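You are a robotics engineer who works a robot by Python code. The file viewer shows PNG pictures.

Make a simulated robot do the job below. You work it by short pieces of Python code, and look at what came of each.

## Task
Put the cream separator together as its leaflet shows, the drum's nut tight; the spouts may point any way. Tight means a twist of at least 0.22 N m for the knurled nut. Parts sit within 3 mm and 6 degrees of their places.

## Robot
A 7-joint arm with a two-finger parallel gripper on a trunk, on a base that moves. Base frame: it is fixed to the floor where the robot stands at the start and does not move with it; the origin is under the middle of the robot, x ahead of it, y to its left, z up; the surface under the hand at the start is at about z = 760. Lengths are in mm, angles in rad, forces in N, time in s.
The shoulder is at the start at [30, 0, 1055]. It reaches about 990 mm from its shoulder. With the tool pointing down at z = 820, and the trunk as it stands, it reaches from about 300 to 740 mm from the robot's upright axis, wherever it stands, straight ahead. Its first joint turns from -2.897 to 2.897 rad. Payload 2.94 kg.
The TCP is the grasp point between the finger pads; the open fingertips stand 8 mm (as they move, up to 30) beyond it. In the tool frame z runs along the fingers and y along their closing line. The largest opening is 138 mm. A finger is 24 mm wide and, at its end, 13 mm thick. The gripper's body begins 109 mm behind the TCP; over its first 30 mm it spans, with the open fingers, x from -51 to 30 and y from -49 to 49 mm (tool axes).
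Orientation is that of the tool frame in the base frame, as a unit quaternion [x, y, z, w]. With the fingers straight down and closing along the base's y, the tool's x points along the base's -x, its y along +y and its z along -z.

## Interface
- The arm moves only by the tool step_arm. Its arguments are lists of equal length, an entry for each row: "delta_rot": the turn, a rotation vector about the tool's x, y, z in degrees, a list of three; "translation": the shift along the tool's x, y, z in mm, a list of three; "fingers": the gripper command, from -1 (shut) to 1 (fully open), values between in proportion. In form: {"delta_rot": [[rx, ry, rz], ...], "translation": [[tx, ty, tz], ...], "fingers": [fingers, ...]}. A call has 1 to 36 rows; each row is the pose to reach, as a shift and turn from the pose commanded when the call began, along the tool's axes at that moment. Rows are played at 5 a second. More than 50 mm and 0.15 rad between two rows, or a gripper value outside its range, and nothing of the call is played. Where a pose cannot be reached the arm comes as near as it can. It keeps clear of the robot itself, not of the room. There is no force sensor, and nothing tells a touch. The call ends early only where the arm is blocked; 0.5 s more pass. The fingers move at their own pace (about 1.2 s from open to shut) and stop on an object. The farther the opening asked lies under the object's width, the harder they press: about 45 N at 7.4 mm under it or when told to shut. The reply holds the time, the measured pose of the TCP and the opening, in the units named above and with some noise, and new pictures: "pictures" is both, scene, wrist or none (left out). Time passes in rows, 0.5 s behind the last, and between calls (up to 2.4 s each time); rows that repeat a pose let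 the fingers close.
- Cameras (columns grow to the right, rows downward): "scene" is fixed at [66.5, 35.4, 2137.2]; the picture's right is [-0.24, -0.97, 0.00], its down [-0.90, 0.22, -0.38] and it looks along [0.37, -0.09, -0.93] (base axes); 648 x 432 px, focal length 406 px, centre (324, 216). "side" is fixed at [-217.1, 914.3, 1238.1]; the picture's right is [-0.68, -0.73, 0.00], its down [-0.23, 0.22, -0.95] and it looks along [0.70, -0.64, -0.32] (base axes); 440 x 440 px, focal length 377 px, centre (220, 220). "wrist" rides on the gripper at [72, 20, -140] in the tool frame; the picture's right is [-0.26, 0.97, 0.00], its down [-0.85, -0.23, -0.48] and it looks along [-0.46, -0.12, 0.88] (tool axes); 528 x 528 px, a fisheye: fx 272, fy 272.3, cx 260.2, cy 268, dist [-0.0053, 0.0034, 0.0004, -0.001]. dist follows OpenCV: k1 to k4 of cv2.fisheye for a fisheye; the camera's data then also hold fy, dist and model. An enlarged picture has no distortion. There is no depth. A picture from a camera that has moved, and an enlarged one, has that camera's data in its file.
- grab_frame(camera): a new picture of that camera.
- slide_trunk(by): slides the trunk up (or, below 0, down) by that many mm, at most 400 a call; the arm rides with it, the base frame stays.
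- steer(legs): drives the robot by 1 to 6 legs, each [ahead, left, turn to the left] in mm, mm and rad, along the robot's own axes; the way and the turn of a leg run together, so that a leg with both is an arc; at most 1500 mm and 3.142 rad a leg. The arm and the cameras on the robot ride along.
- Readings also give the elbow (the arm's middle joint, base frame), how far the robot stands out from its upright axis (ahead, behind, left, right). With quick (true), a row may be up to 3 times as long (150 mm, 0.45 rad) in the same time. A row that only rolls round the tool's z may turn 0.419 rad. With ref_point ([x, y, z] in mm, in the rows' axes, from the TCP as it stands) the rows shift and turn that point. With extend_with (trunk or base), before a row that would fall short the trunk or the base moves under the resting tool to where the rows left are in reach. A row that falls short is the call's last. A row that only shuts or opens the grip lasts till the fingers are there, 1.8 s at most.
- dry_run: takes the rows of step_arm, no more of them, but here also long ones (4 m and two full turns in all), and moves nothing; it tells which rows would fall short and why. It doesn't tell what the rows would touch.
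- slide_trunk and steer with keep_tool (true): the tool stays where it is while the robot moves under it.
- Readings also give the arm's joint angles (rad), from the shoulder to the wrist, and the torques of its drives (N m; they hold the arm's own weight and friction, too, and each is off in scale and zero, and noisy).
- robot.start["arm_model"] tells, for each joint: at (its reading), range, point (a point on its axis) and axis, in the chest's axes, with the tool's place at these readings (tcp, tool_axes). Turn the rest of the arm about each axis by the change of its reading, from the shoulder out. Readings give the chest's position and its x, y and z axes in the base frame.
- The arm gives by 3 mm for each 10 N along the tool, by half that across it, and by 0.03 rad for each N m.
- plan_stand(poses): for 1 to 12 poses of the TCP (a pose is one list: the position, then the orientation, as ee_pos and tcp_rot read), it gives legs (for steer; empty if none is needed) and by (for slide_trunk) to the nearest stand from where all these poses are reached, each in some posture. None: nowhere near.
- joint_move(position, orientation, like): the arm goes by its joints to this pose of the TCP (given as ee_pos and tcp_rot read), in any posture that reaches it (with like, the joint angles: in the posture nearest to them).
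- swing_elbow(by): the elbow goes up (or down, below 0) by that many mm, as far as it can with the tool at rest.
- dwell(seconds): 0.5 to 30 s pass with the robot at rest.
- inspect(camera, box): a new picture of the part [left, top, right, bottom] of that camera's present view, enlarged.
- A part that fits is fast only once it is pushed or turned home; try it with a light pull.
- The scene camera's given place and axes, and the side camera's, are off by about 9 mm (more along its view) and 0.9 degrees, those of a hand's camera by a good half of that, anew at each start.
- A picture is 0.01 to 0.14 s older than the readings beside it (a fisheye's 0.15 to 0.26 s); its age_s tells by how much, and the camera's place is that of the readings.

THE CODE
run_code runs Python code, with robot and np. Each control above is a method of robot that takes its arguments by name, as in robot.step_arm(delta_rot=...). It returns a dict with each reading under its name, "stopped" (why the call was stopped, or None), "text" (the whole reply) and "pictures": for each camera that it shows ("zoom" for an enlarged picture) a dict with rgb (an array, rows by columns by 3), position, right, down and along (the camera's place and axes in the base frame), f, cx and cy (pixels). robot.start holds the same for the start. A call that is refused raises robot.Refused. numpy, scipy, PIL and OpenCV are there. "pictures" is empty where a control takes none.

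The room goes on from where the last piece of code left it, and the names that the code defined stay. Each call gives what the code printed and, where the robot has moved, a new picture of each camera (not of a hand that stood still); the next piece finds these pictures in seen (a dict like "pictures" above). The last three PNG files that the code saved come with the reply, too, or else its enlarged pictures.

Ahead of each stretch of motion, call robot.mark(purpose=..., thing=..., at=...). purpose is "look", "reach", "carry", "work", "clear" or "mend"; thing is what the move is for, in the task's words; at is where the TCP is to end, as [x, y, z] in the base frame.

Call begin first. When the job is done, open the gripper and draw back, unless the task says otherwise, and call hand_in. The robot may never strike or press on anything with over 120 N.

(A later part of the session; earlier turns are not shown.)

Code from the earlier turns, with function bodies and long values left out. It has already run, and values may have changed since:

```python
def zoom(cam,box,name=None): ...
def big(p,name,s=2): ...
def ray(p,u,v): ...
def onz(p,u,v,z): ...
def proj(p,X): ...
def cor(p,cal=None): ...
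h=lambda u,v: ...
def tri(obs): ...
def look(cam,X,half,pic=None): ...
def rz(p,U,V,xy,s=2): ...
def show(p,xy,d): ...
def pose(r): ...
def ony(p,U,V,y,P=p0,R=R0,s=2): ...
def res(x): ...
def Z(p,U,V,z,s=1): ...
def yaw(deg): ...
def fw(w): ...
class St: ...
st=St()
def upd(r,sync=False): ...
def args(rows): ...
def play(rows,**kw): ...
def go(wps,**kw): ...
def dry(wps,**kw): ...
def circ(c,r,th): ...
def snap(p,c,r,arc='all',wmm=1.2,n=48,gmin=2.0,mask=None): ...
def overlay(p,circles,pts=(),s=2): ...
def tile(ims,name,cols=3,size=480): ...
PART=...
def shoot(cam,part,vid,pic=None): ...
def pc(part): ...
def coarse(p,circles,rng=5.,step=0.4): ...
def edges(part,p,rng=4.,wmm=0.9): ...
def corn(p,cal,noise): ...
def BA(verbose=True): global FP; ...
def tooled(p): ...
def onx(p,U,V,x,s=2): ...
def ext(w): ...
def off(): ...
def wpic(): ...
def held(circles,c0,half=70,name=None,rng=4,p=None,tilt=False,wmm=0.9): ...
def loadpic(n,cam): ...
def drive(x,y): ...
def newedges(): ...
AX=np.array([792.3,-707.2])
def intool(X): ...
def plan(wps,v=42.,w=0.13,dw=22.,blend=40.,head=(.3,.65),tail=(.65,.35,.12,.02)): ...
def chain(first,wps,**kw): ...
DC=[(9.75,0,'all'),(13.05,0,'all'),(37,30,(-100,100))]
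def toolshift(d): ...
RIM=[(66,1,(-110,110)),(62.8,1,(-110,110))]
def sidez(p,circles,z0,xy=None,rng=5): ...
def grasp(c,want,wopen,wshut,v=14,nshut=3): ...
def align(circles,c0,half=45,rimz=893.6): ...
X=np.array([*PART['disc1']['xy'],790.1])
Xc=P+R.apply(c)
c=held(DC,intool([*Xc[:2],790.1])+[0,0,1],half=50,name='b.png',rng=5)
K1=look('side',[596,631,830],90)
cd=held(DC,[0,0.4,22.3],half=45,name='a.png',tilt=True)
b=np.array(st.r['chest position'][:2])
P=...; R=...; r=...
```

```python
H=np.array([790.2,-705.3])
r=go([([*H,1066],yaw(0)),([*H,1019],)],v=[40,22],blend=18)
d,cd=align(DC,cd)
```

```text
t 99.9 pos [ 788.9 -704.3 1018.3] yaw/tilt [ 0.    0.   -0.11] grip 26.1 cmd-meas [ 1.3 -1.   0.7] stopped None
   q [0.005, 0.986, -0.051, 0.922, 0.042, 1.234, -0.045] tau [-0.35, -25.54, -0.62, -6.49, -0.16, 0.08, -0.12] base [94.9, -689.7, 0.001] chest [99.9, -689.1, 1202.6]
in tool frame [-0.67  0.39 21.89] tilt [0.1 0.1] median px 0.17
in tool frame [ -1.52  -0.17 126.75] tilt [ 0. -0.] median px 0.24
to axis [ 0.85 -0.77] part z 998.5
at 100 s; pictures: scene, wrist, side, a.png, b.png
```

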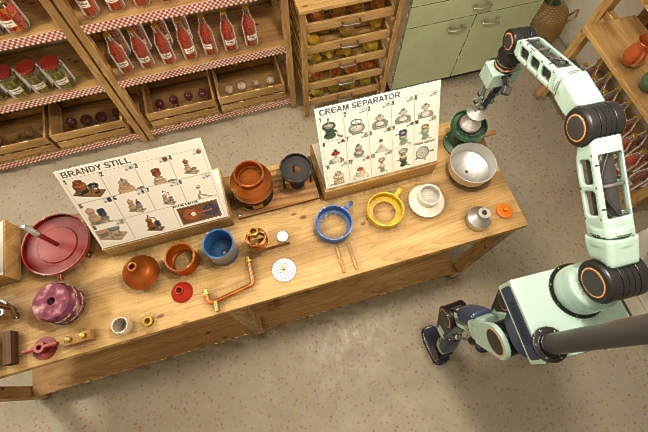

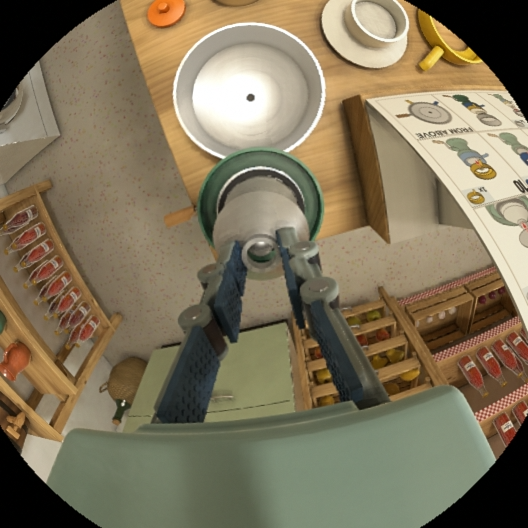

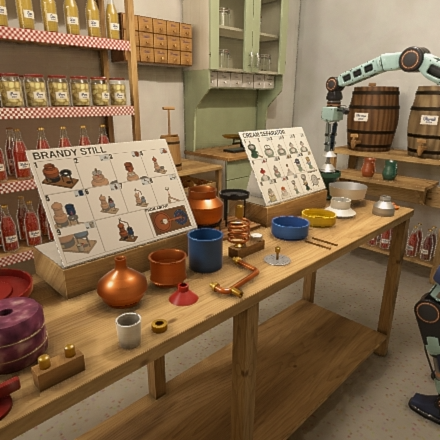

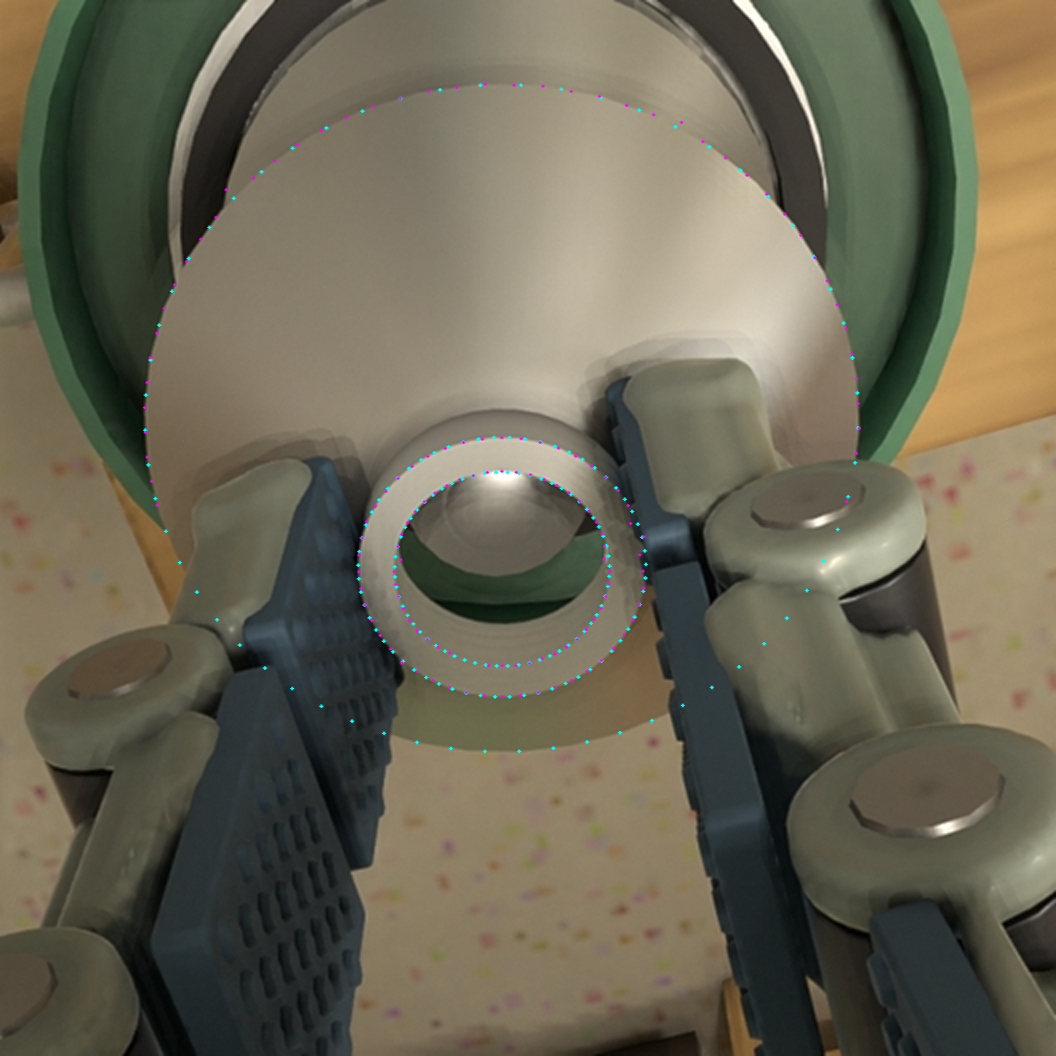

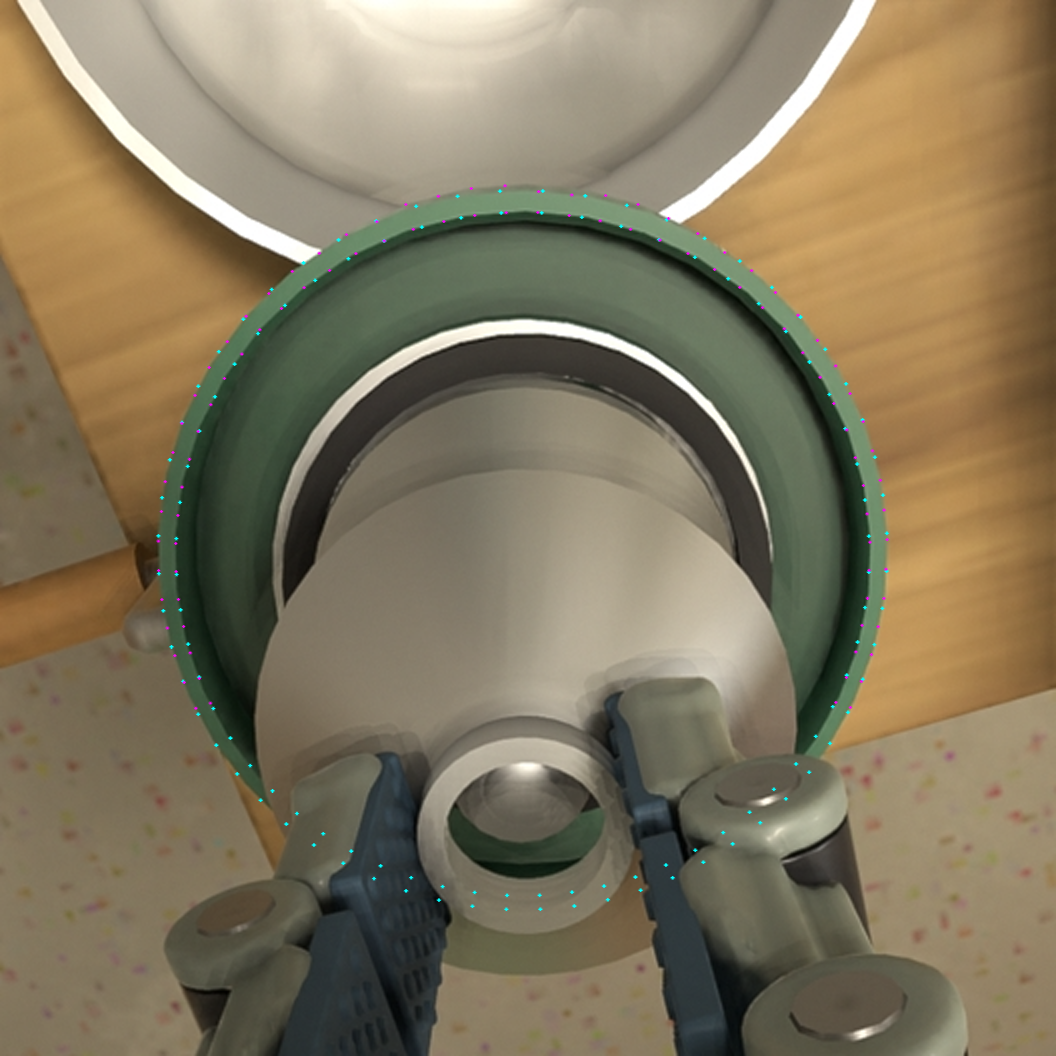

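```python
p=st.p+[0.6,-0.7,0]
r=go([(p+[0,0,-3],),(p+[0,0,-22],),(p+[0,0,-44],),(p+[0,0,-53.6],)],v=[7,7,16,5],blend=1,tail=(.5,.1))
d,cd=align(DC,cd)
```

```text
t 101.9 pos [ 790.2 -705.5  966.7] yaw/tilt [-0.   -0.11 -0.11] grip 26.1 cmd-meas [ 0.6 -0.5 -1.3] stopped None
   q [0.007, 1.052, -0.047, 0.949, 0.044, 1.14, -0.047] tau [-0.53, -22.22, -0.31, -5.39, -0.04, -0.16, -0.12] base [94.9, -689.7, 0.001] chest [99.4, -689.1, 1202.6]
in tool frame [-0.64  0.37 21.88] tilt [0.1 0.1] median px 0.28
in tool frame [ 1.600e-01 -4.000e-02  7.366e+01] tilt [ 0. -0.] median px 0.24
to axis [-0.69 -0.51] part z 945.4
at 102 s; pictures: scene, wrist, side, a.png, b.png
```

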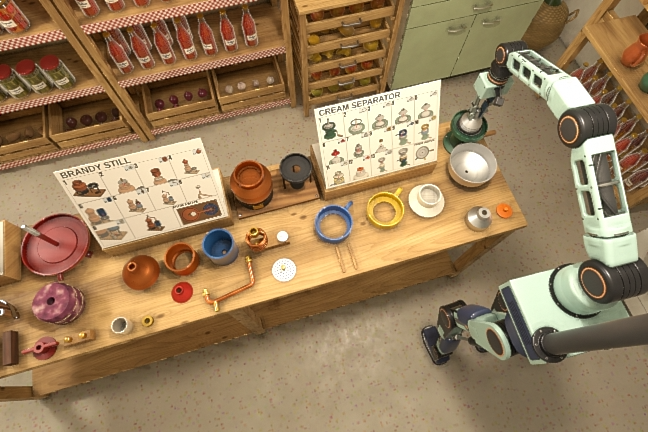

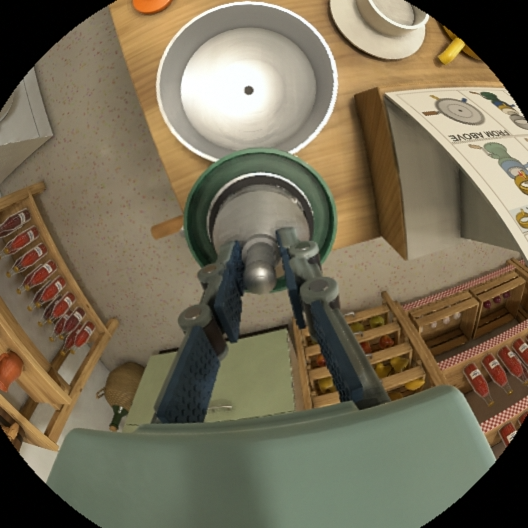

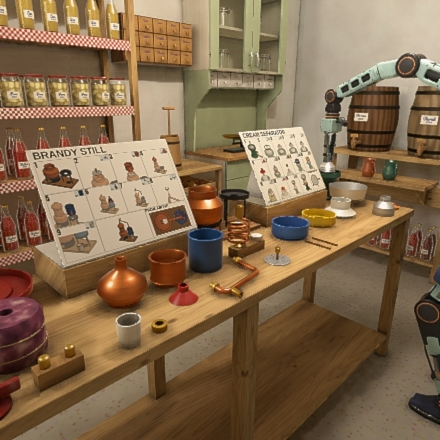

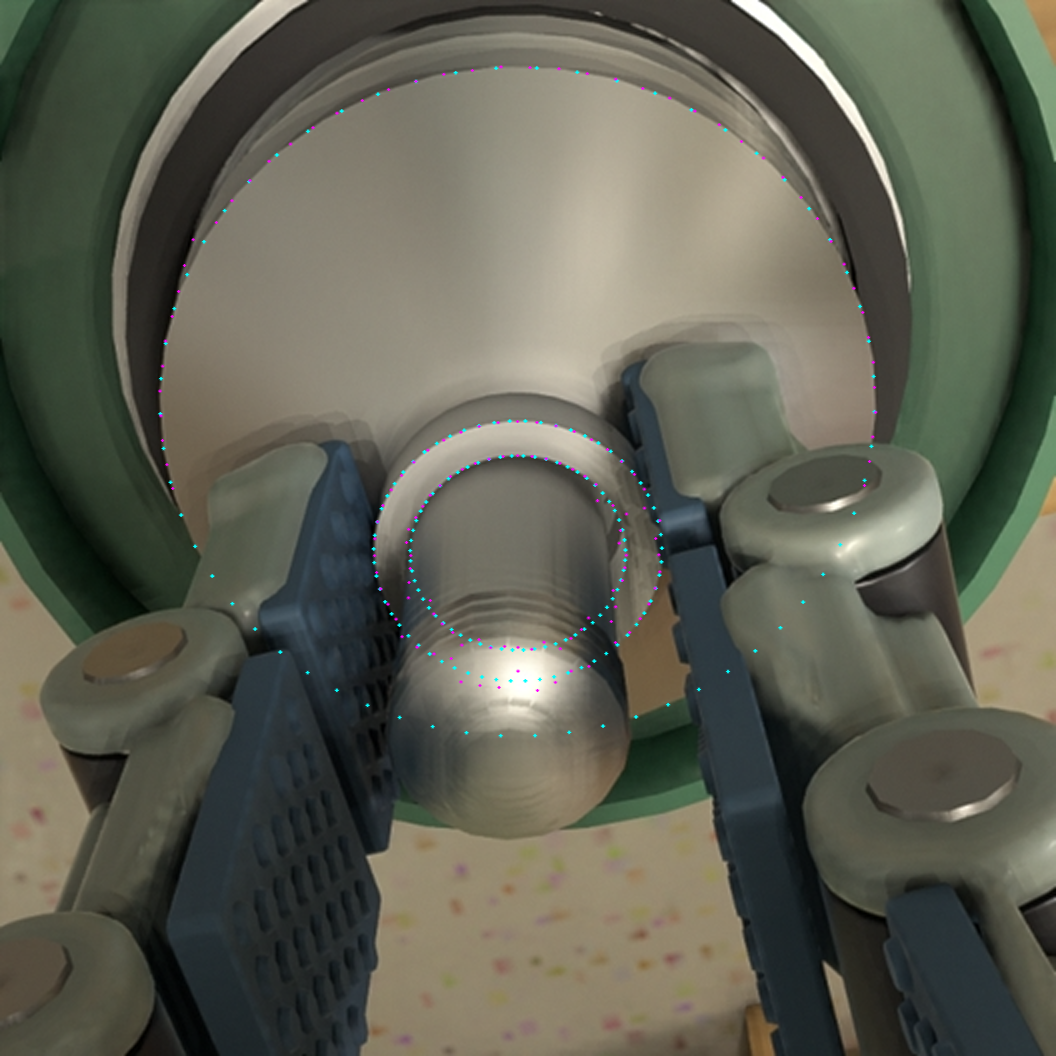

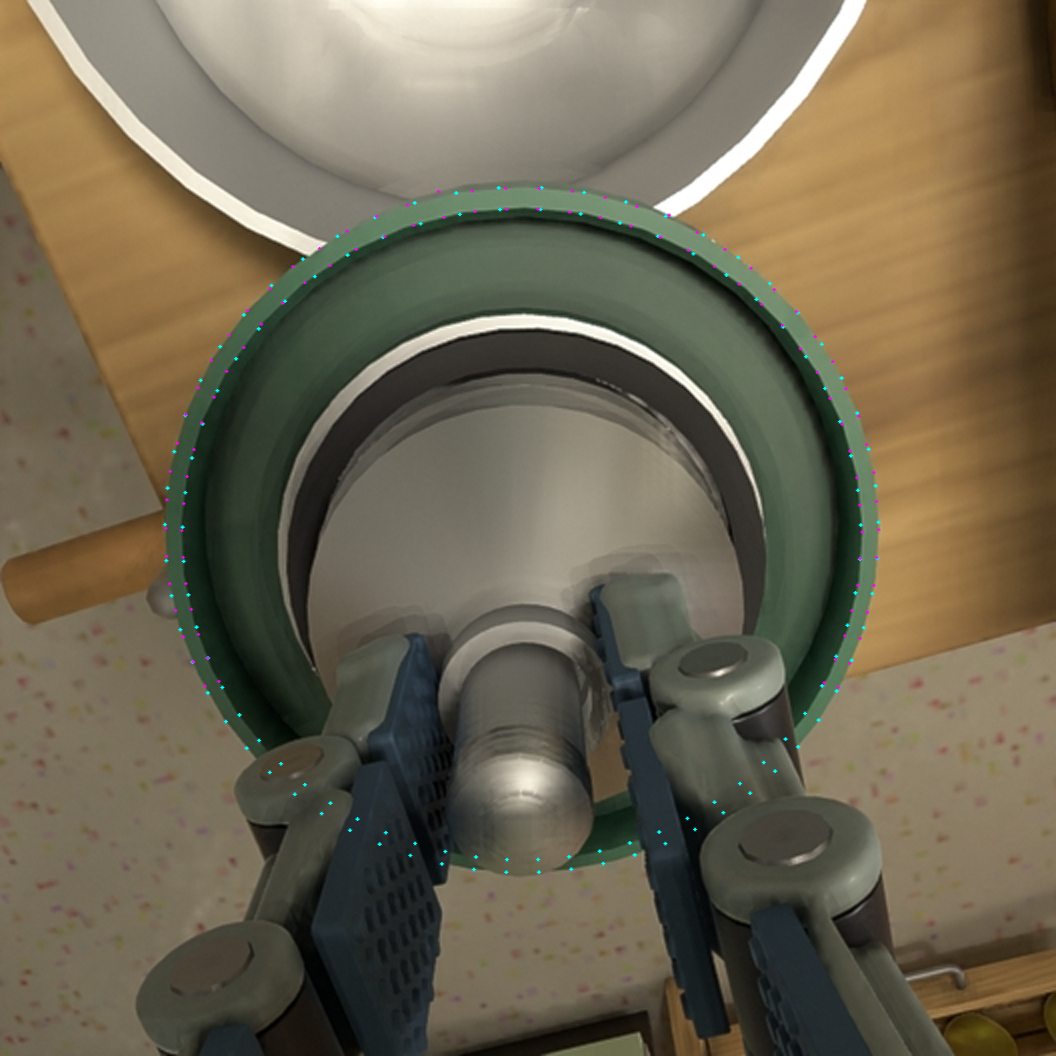

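```python
robot.mark(purpose='clear',thing='third steel disc',at=[791,-705,1030])
p=st.p.copy();b=np.array(st.r['chest position'][:2])
r=play(chain([(p,st.R,34.),(p+[0,0,1],st.R,40.)],[(p+[0,0,75],None,42),([660,-660,1035],yaw(8)),([b[0]+400,b[1]+490,1000],yaw(30))],v=[34,44,44],blend=[22,80],tail=(.65,.3,.1)))
K1=look('side',[*AX,925],60);big(K1,'a.png')
robot.mark(purpose='reach',thing='red top disc',at=[459,420,813])
b=np.array(st.r['chest position'][:2])+PART['red']['xy']-pose(st.r)[0][:2];print(b)
r=drive(*b)
RDC=[(9.75,0,'all'),(13.0,0,'all'),(37,37,(-100,100))]
X=np.array([*PART['red']['xy'],797.1])
c=held(RDC,intool(X),half=55,rng=5,name='b.png');print(intool(X))
P,R=pose(st.r);Xc=P+R.apply(c);print(Xc)
```

```text
t 107.2 pos [ 500.6 -198.8  998.1] yaw/tilt [29.66  0.22 -0.06] grip 41.6 cmd-meas [-1.2 -0.3  1.9] stopped None
   q [-0.841, 0.855, 0.134, 1.237, -0.117, 1.056, 0.473] tau [0.08, -23.49, 0.98, -6.05, -0.02, 0.01, -0.04] base [94.9, -689.7, 0.001] chest [99.8, -689.1, 1202.6]
[ 58.55937414 -69.80595818]
t 113.2 pos [460.9 418.  999. ] yaw/tilt [29.55 -0.05  0.25] grip 41.6 cmd-meas [0. 0. 0.] stopped None
   q [-0.841, 0.853, 0.134, 1.243, -0.115, 1.054, 0.471] tau [-0.12, -23.31, 0.51, -5.89, -0.09, 0.05, -0.15] base [55.9, -68.9, -0.003] chest [59.2, -70.2, 1202.5]
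in tool frame [  0.24   3.73 202.79] tilt [-0. -0.] median px 0.09
[  0.70679958   2.251517   201.90749089]
[459.0420521  422.01272508 796.22776795]
at 113 s; pictures: scene, wrist, side, a.png, b.png
```

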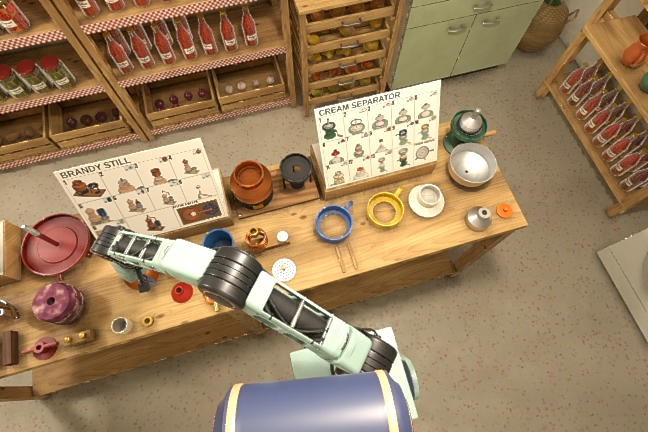

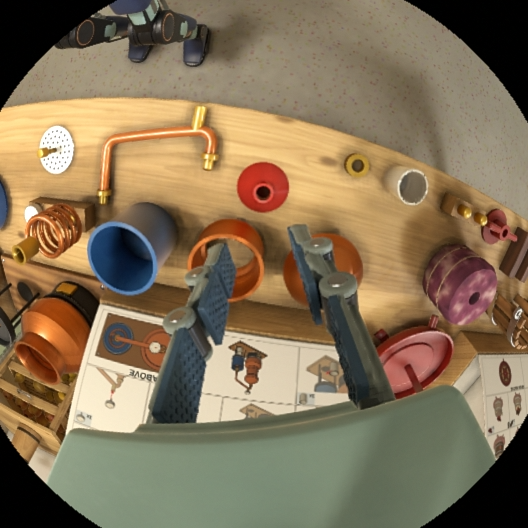

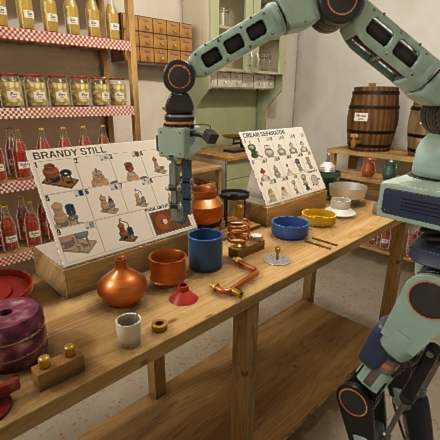

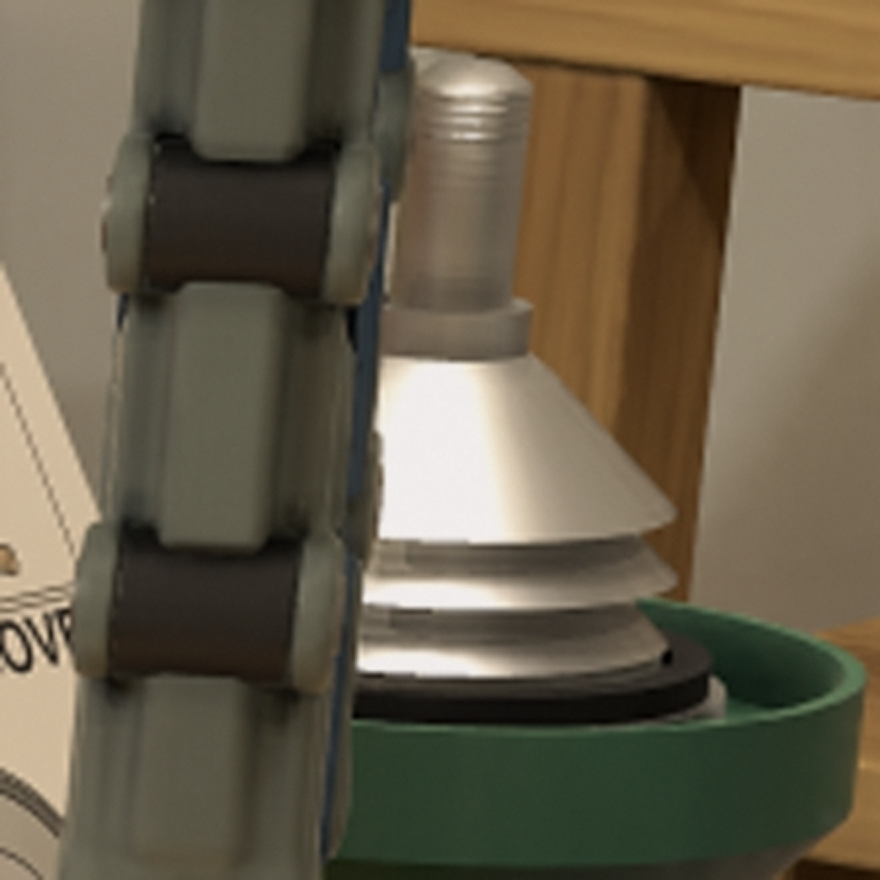

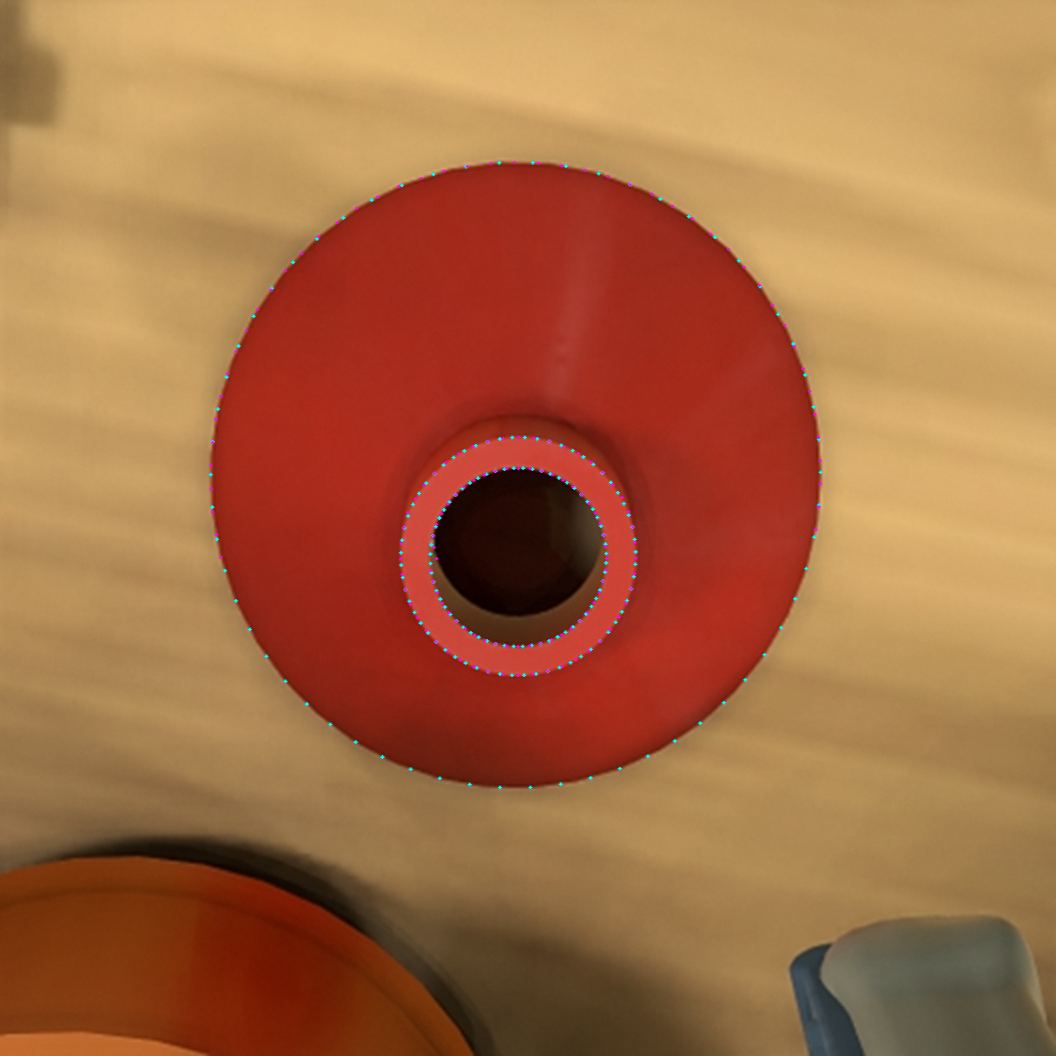

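```python
p=np.array([459.2,421.3,797.1+17])
rows=plan([(p+[0,0,45],yaw(30),40),(p,None,37)],v=[42,20],tail=(.6,.25))
r=play(rows+[(p,yaw(30),22.5)]*3)
cd=held(RDC,[0,0.4,18],half=45,name='a.png',tilt=True)
```

```text
t 116.0 pos [459.2 420.5 814.2] yaw/tilt [30.02 -0.06 -0.22] grip 25.2 cmd-meas [ 0.   0.8 -0.1] stopped None
   q [-0.866, 1.175, 0.105, 1.194, -0.141, 0.782, 0.483] tau [-0.29, -24.27, 0.37, -5.52, -0.13, 0.14, -0.07] base [55.9, -68.7, -0.003] chest [59.1, -69.9, 1202.4]
in tool frame [-0.03  0.36 17.24] tilt [ 0.1 -0. ] median px 0.12
at 116 s; pictures: scene, wrist, side, a.png
```

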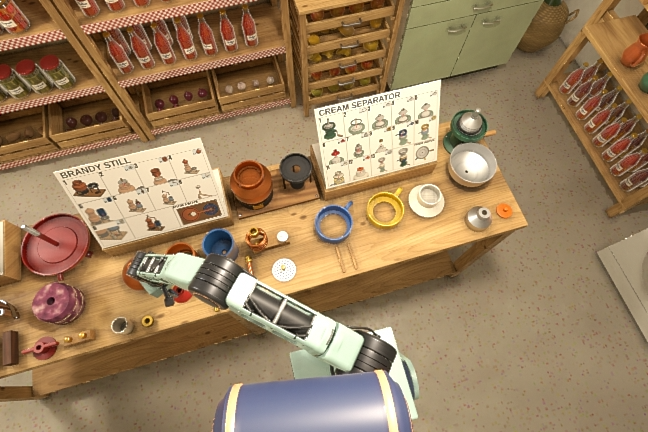

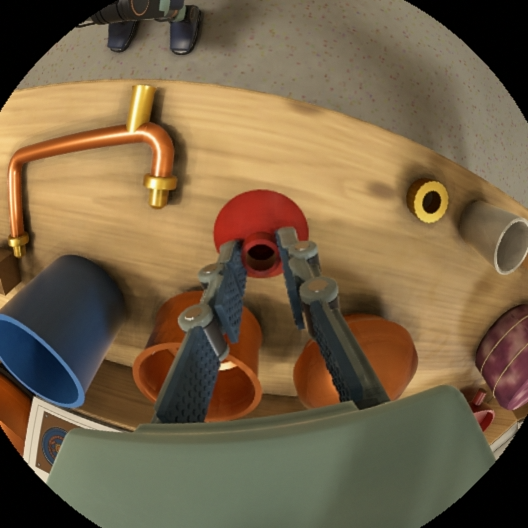

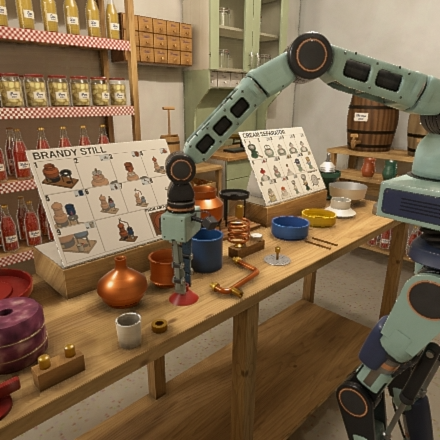

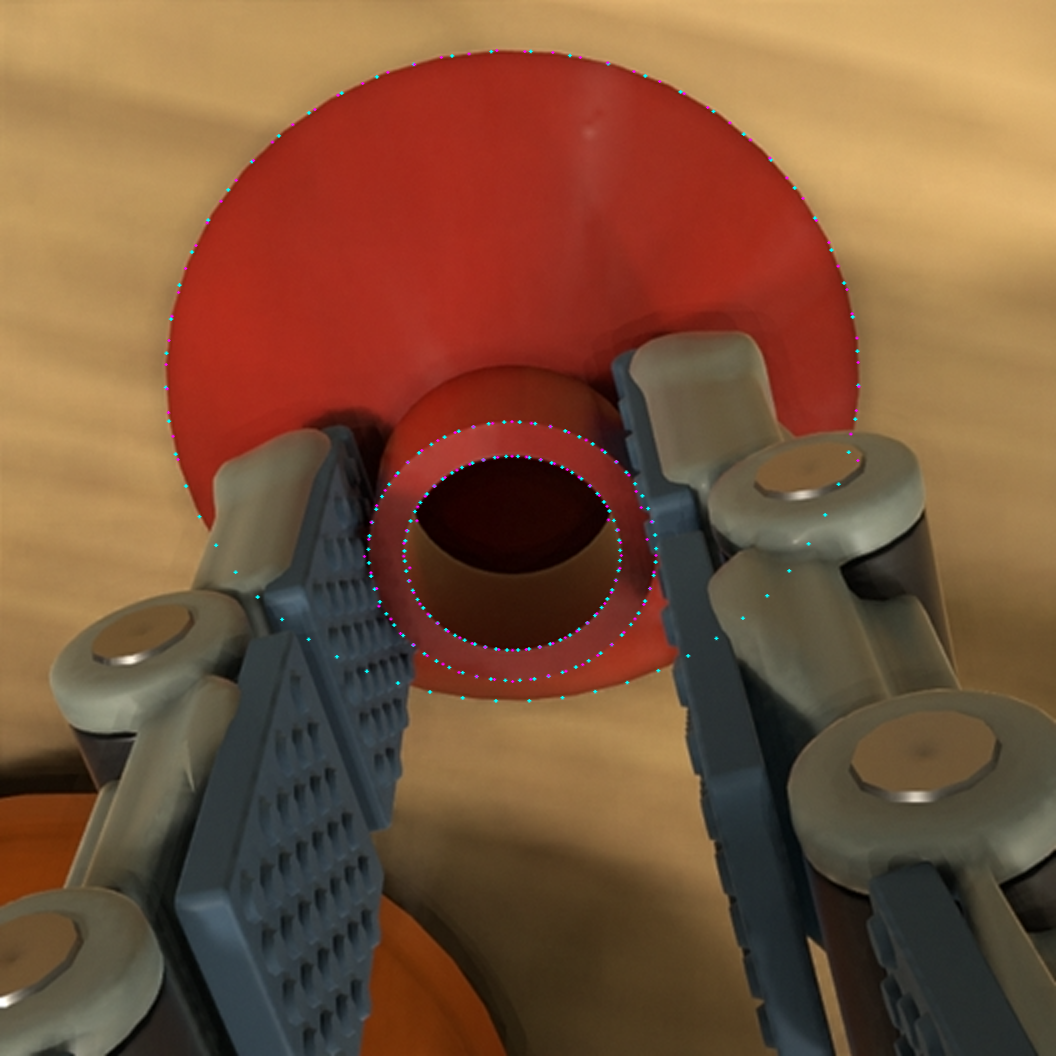

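```python
robot.mark(purpose='carry',thing='red top disc',at=[791,-705,979])
b=np.array(st.r['chest position'][:2])
r=go([(st.p+[0,0,40],),(st.p+[0,-10,175],),([b[0]+540,b[1]-20,1068],yaw(0))],v=[22,40,44],blend=[15,60],tail=(.65,.3,.1))
if r['grip_width']>24:
    r=drive(99,-680)
    H=np.array([790.8,-705.5])
    r=go([([*H,1068],yaw(0)),([*H,1022],)],v=[40,22],blend=16)
    d,cd=align(RDC,cd)
```

```text
t 120.3 pos [ 600.3  -90.6 1070.2] yaw/tilt [ 0.23 -0.12 -0.34] grip 25.2 cmd-meas [-1.2  0.7 -2.2] stopped None
   q [-0.017, 0.489, -0.072, 1.663, 0.033, 0.988, -0.068] tau [-0.66, -17.5, -0.76, -5.81, -0.22, 0.04, -0.05] base [55.9, -68.7, -0.003] chest [59.2, -70.0, 1202.5]
t 126.2 pos [ 638.7 -704.5 1069.9] yaw/tilt [ 0.23 -0.12 -0.34] grip 25.2 cmd-meas [0. 0. 0.] stopped None
   q [-0.019, 0.489, -0.073, 1.665, 0.033, 0.986, -0.066] tau [-0.83, -17.68, -0.82, -6.17, -0.3, 0.18, -0.05] base [102.1, -686.8, 0.004] chest [98.3, -684.7, 1203.3]
t 128.5 pos [ 790.4 -705.9 1022.4] yaw/tilt [ 0.11 -0.11 -0.11] grip 25.2 cmd-meas [ 0.4  0.4 -0.4] stopped None
   q [0.007, 0.99, -0.056, 0.908, 0.049, 1.241, -0.058] tau [-0.8, -24.67, -1.11, -6.39, -0.11, -0.02, -0.14] base [102.1, -687.0, 0.004] chest [98.3, -685.1, 1203.3]
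in tool frame [ 0.08  0.44 16.97] tilt [ 0.1 -0. ] median px 0.17
in tool frame [  0.88   1.21 129.29] tilt [-0. -0.] median px 0.24
to axis [-0.57  0.54] part z 1005.9
at 129 s; pictures: scene, wrist, side, a.png, b.png
```

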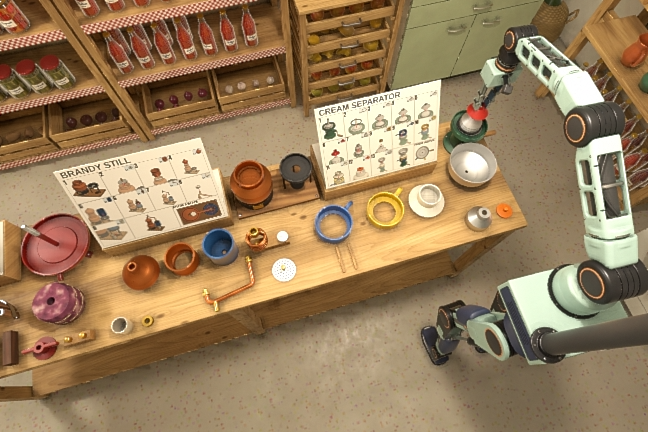

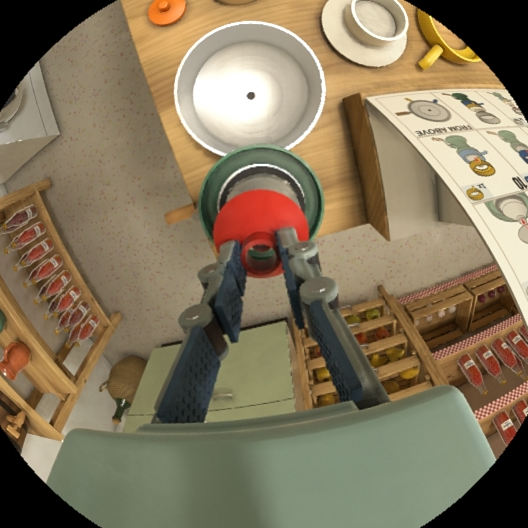

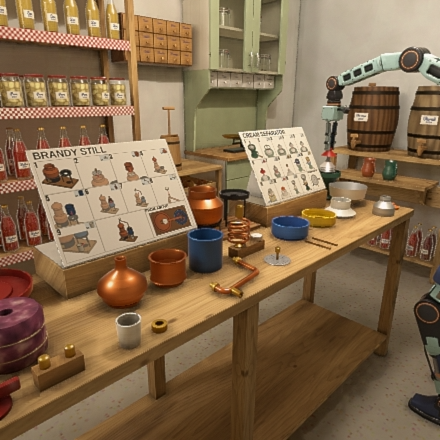

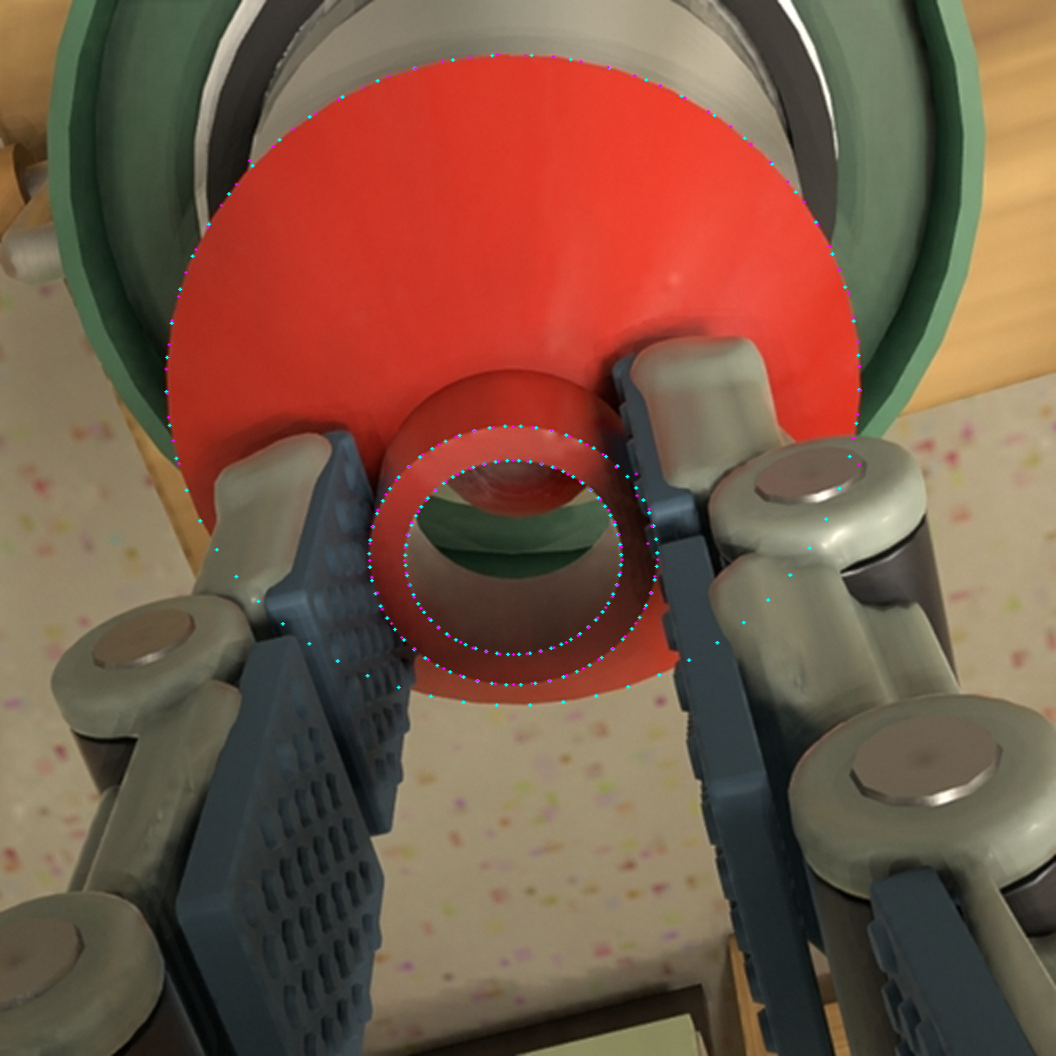

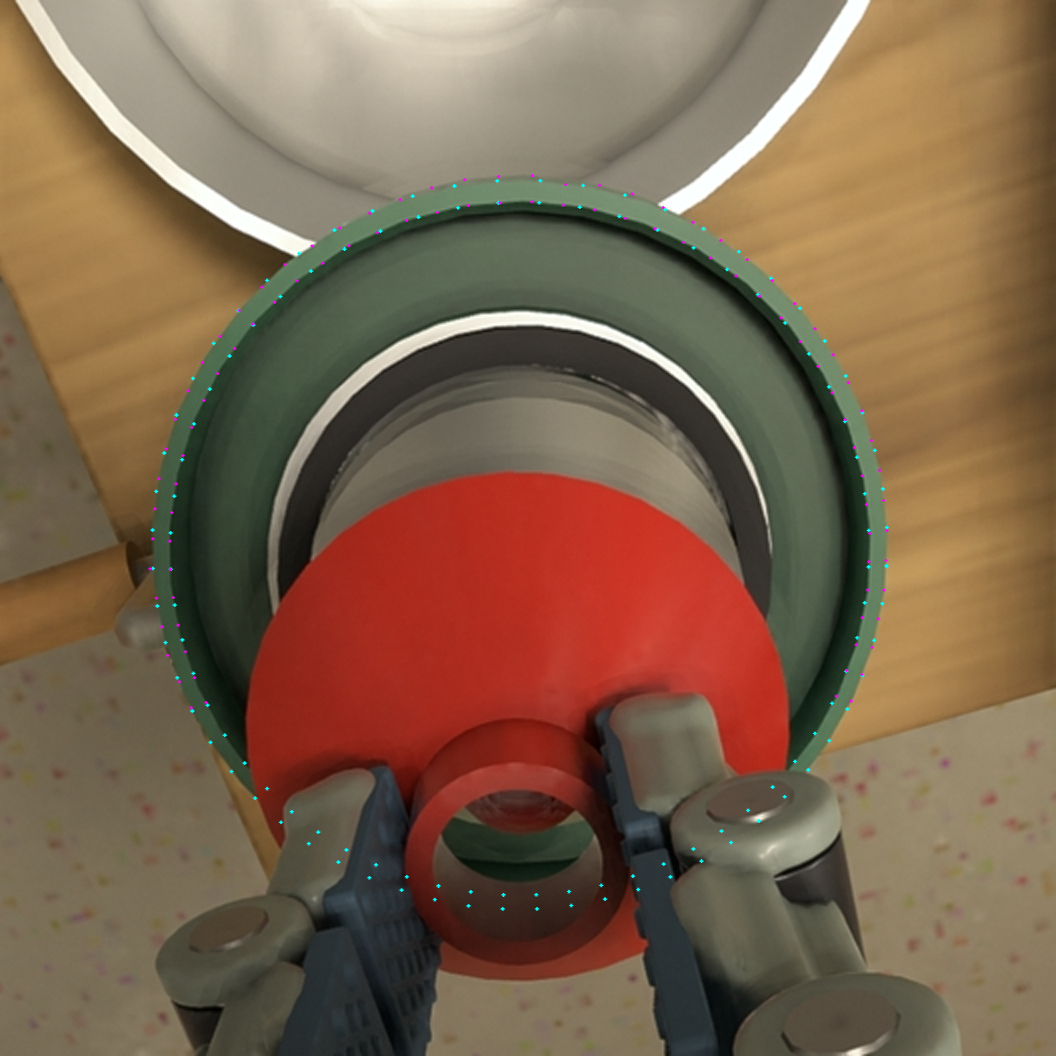

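```python
p=st.p+[-0.5,0.4,0]
r=go([(p+[0,0,-3],),(p+[0,0,-20],),(p+[0,0,-35],),(p+[0,0,-44.2],)],v=[7,7,12,5],blend=1,tail=(.5,.1))
d,cd=align(RDC,cd)
```

```text
t 130.4 pos [ 790.8 -706.5  980. ] yaw/tilt [ 0.11 -0.23 -0.11] grip 25.2 cmd-meas [-0.5  1.4 -2.2] stopped None
   q [0.007, 1.033, -0.054, 0.946, 0.051, 1.157, -0.058] tau [-0.3, -23.6, -0.9, -5.69, -0.11, 0.03, -0.04] base [102.1, -687.0, 0.004] chest [98.0, -685.1, 1203.3]
in tool frame [ 0.15  0.43 16.9 ] tilt [ 0.  -0.1] median px 0.28
in tool frame [ 0.09  0.69 86.23] tilt [0. 0.] median px 0.25
to axis [0.33 0.12] part z 962.9
at 130 s; pictures: scene, wrist, side, a.png, b.png
```

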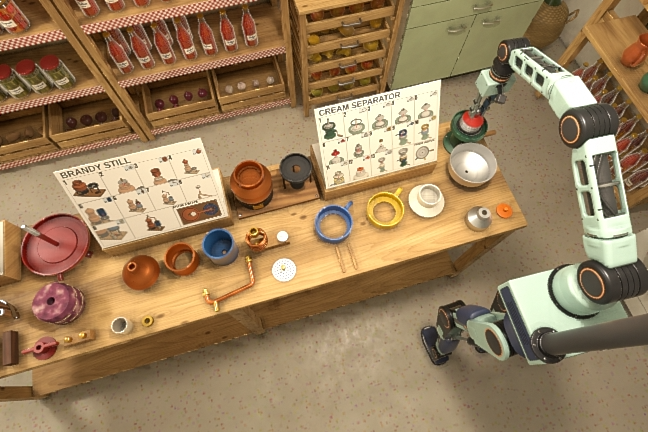

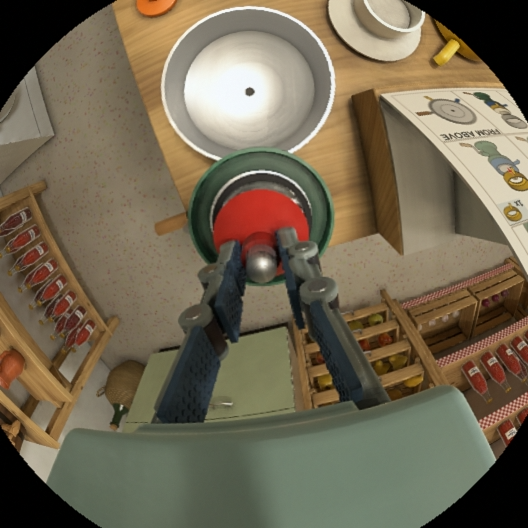

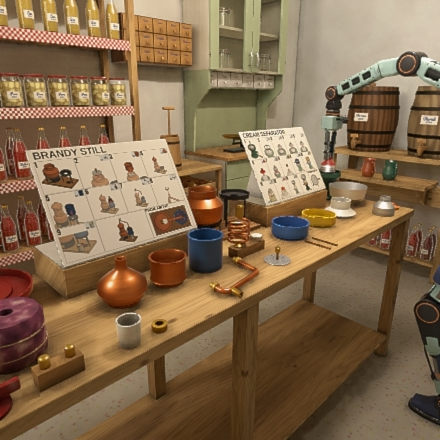

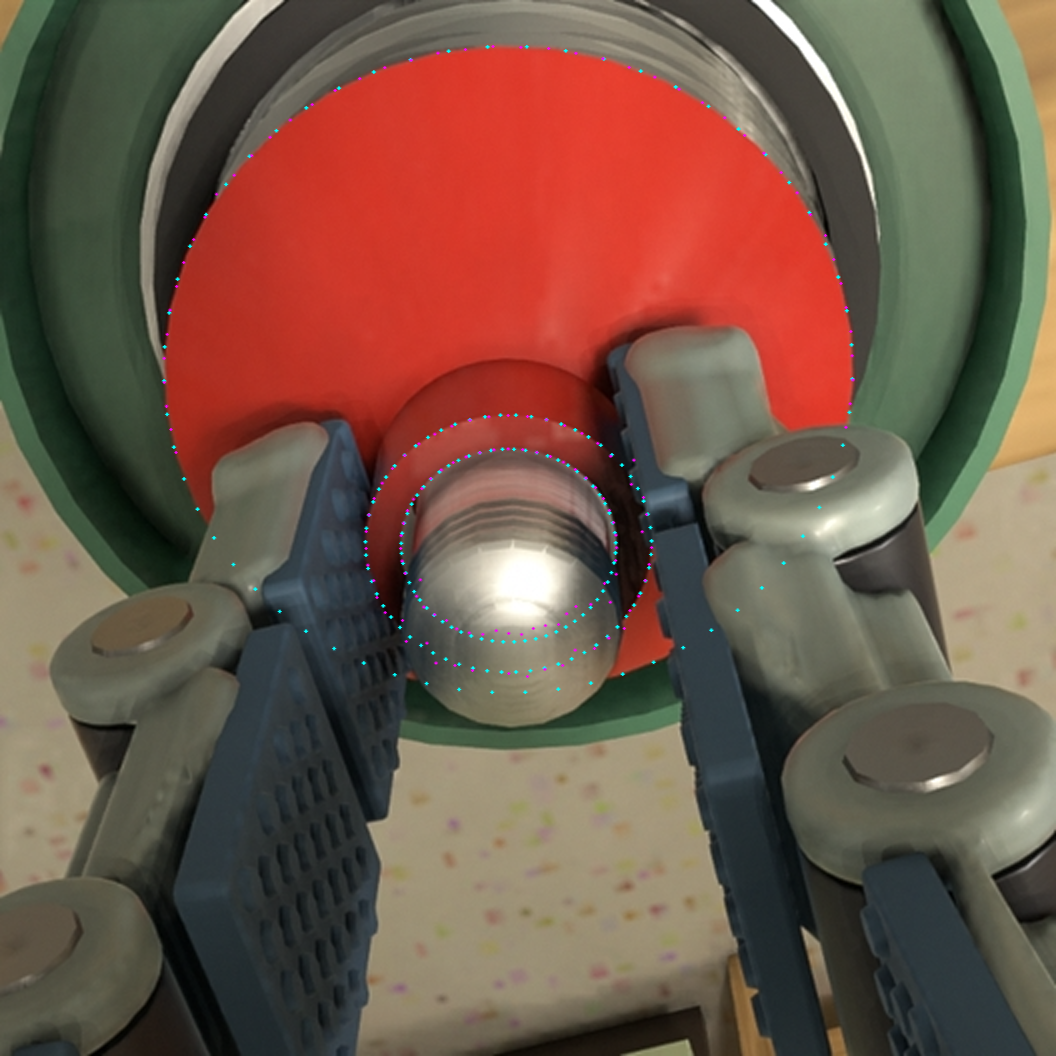

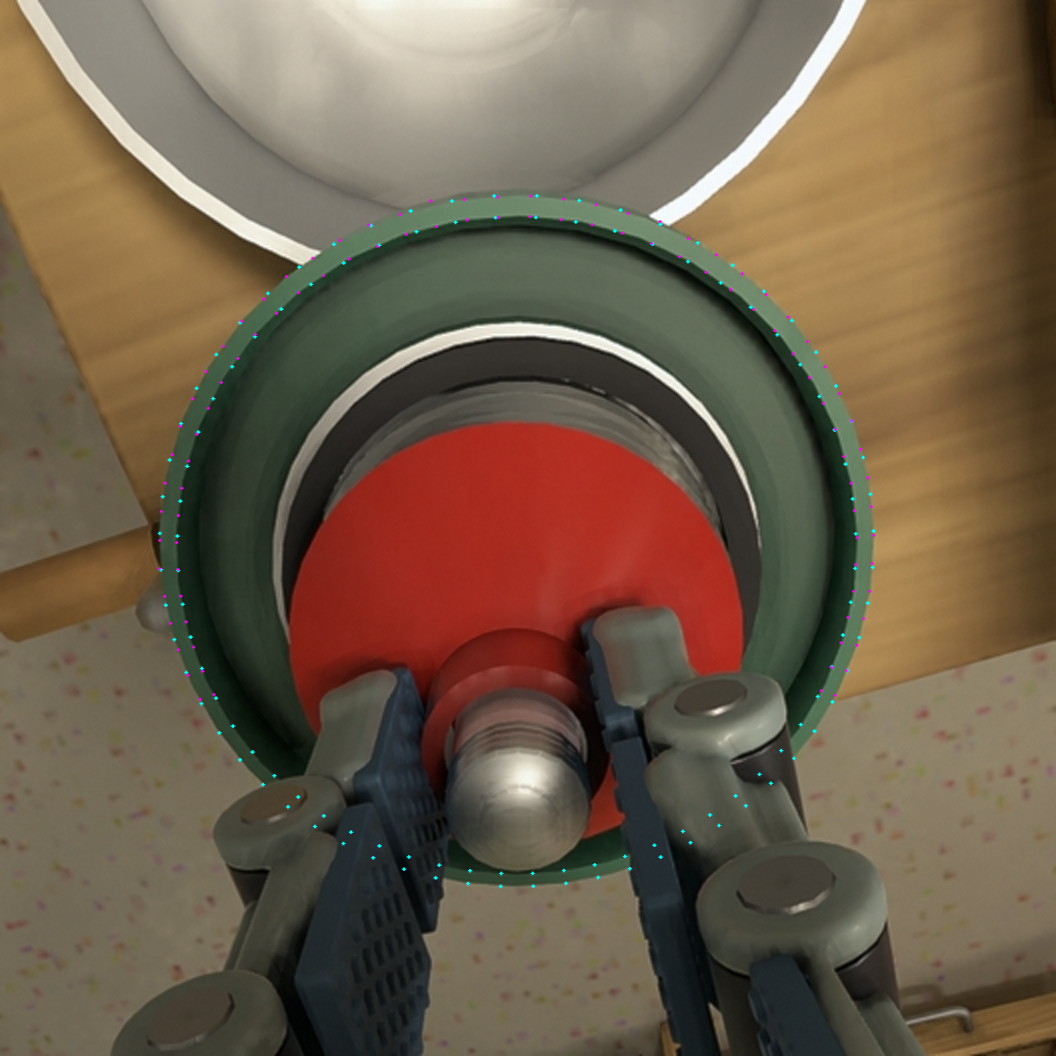

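```python
robot.mark(purpose='clear',thing='red top disc',at=[791,-705,1030])
p=st.p.copy()
rows=chain([(p,st.R,34.),(p+[0,0,1],st.R,42.)],[(p+[0,0,62],None,50),([640,-680,1030],None,58),([466.5,-652.3,960],None,60),([466.5,-652.3,895],None,60)],v=[30,44,44,30],blend=[20,60,40])
print(len(rows),robot.dry_run(**args(rows))['text'])
k=next(i for i,(q,_,_) in enumerate(rows) if q[0]<775)
robot.mark(purpose='reach',thing='drum hood',at=[467,-652,851])
r=play(rows)
K1=look('side',[*AX,925],60);big(K1,'a.png')
HC=[(9.75,0,'all'),(20,0,'all')]
X=np.array([*PART['hood']['xy'],837.3])
c=held(HC,intool(X)+[1,1,1],half=60,rng=4,name='b.png');print(intool(X))
```

```text
18 every row is in reach
t 134.4 pos [ 467.3 -652.1  894.9] yaw/tilt [ 0.    0.   -0.11] grip 59.0 cmd-meas [-0.8 -0.2  0.1] stopped None
   q [-0.119, 0.539, -0.024, 2.334, 0.045, 0.269, 0.056] tau [-0.35, -13.45, -0.6, -1.53, -0.14, 0.02, -0.12] base [102.1, -687.0, 0.004] chest [98.4, -685.1, 1203.3]
in tool frame [ 0.19  1.53 59.81] tilt [ 0. -0.] median px 0.1
[ 4.89354152e-02 -6.14035932e-01  5.76013433e+01]
at 134 s; pictures: scene, wrist, side, a.png, b.png
```

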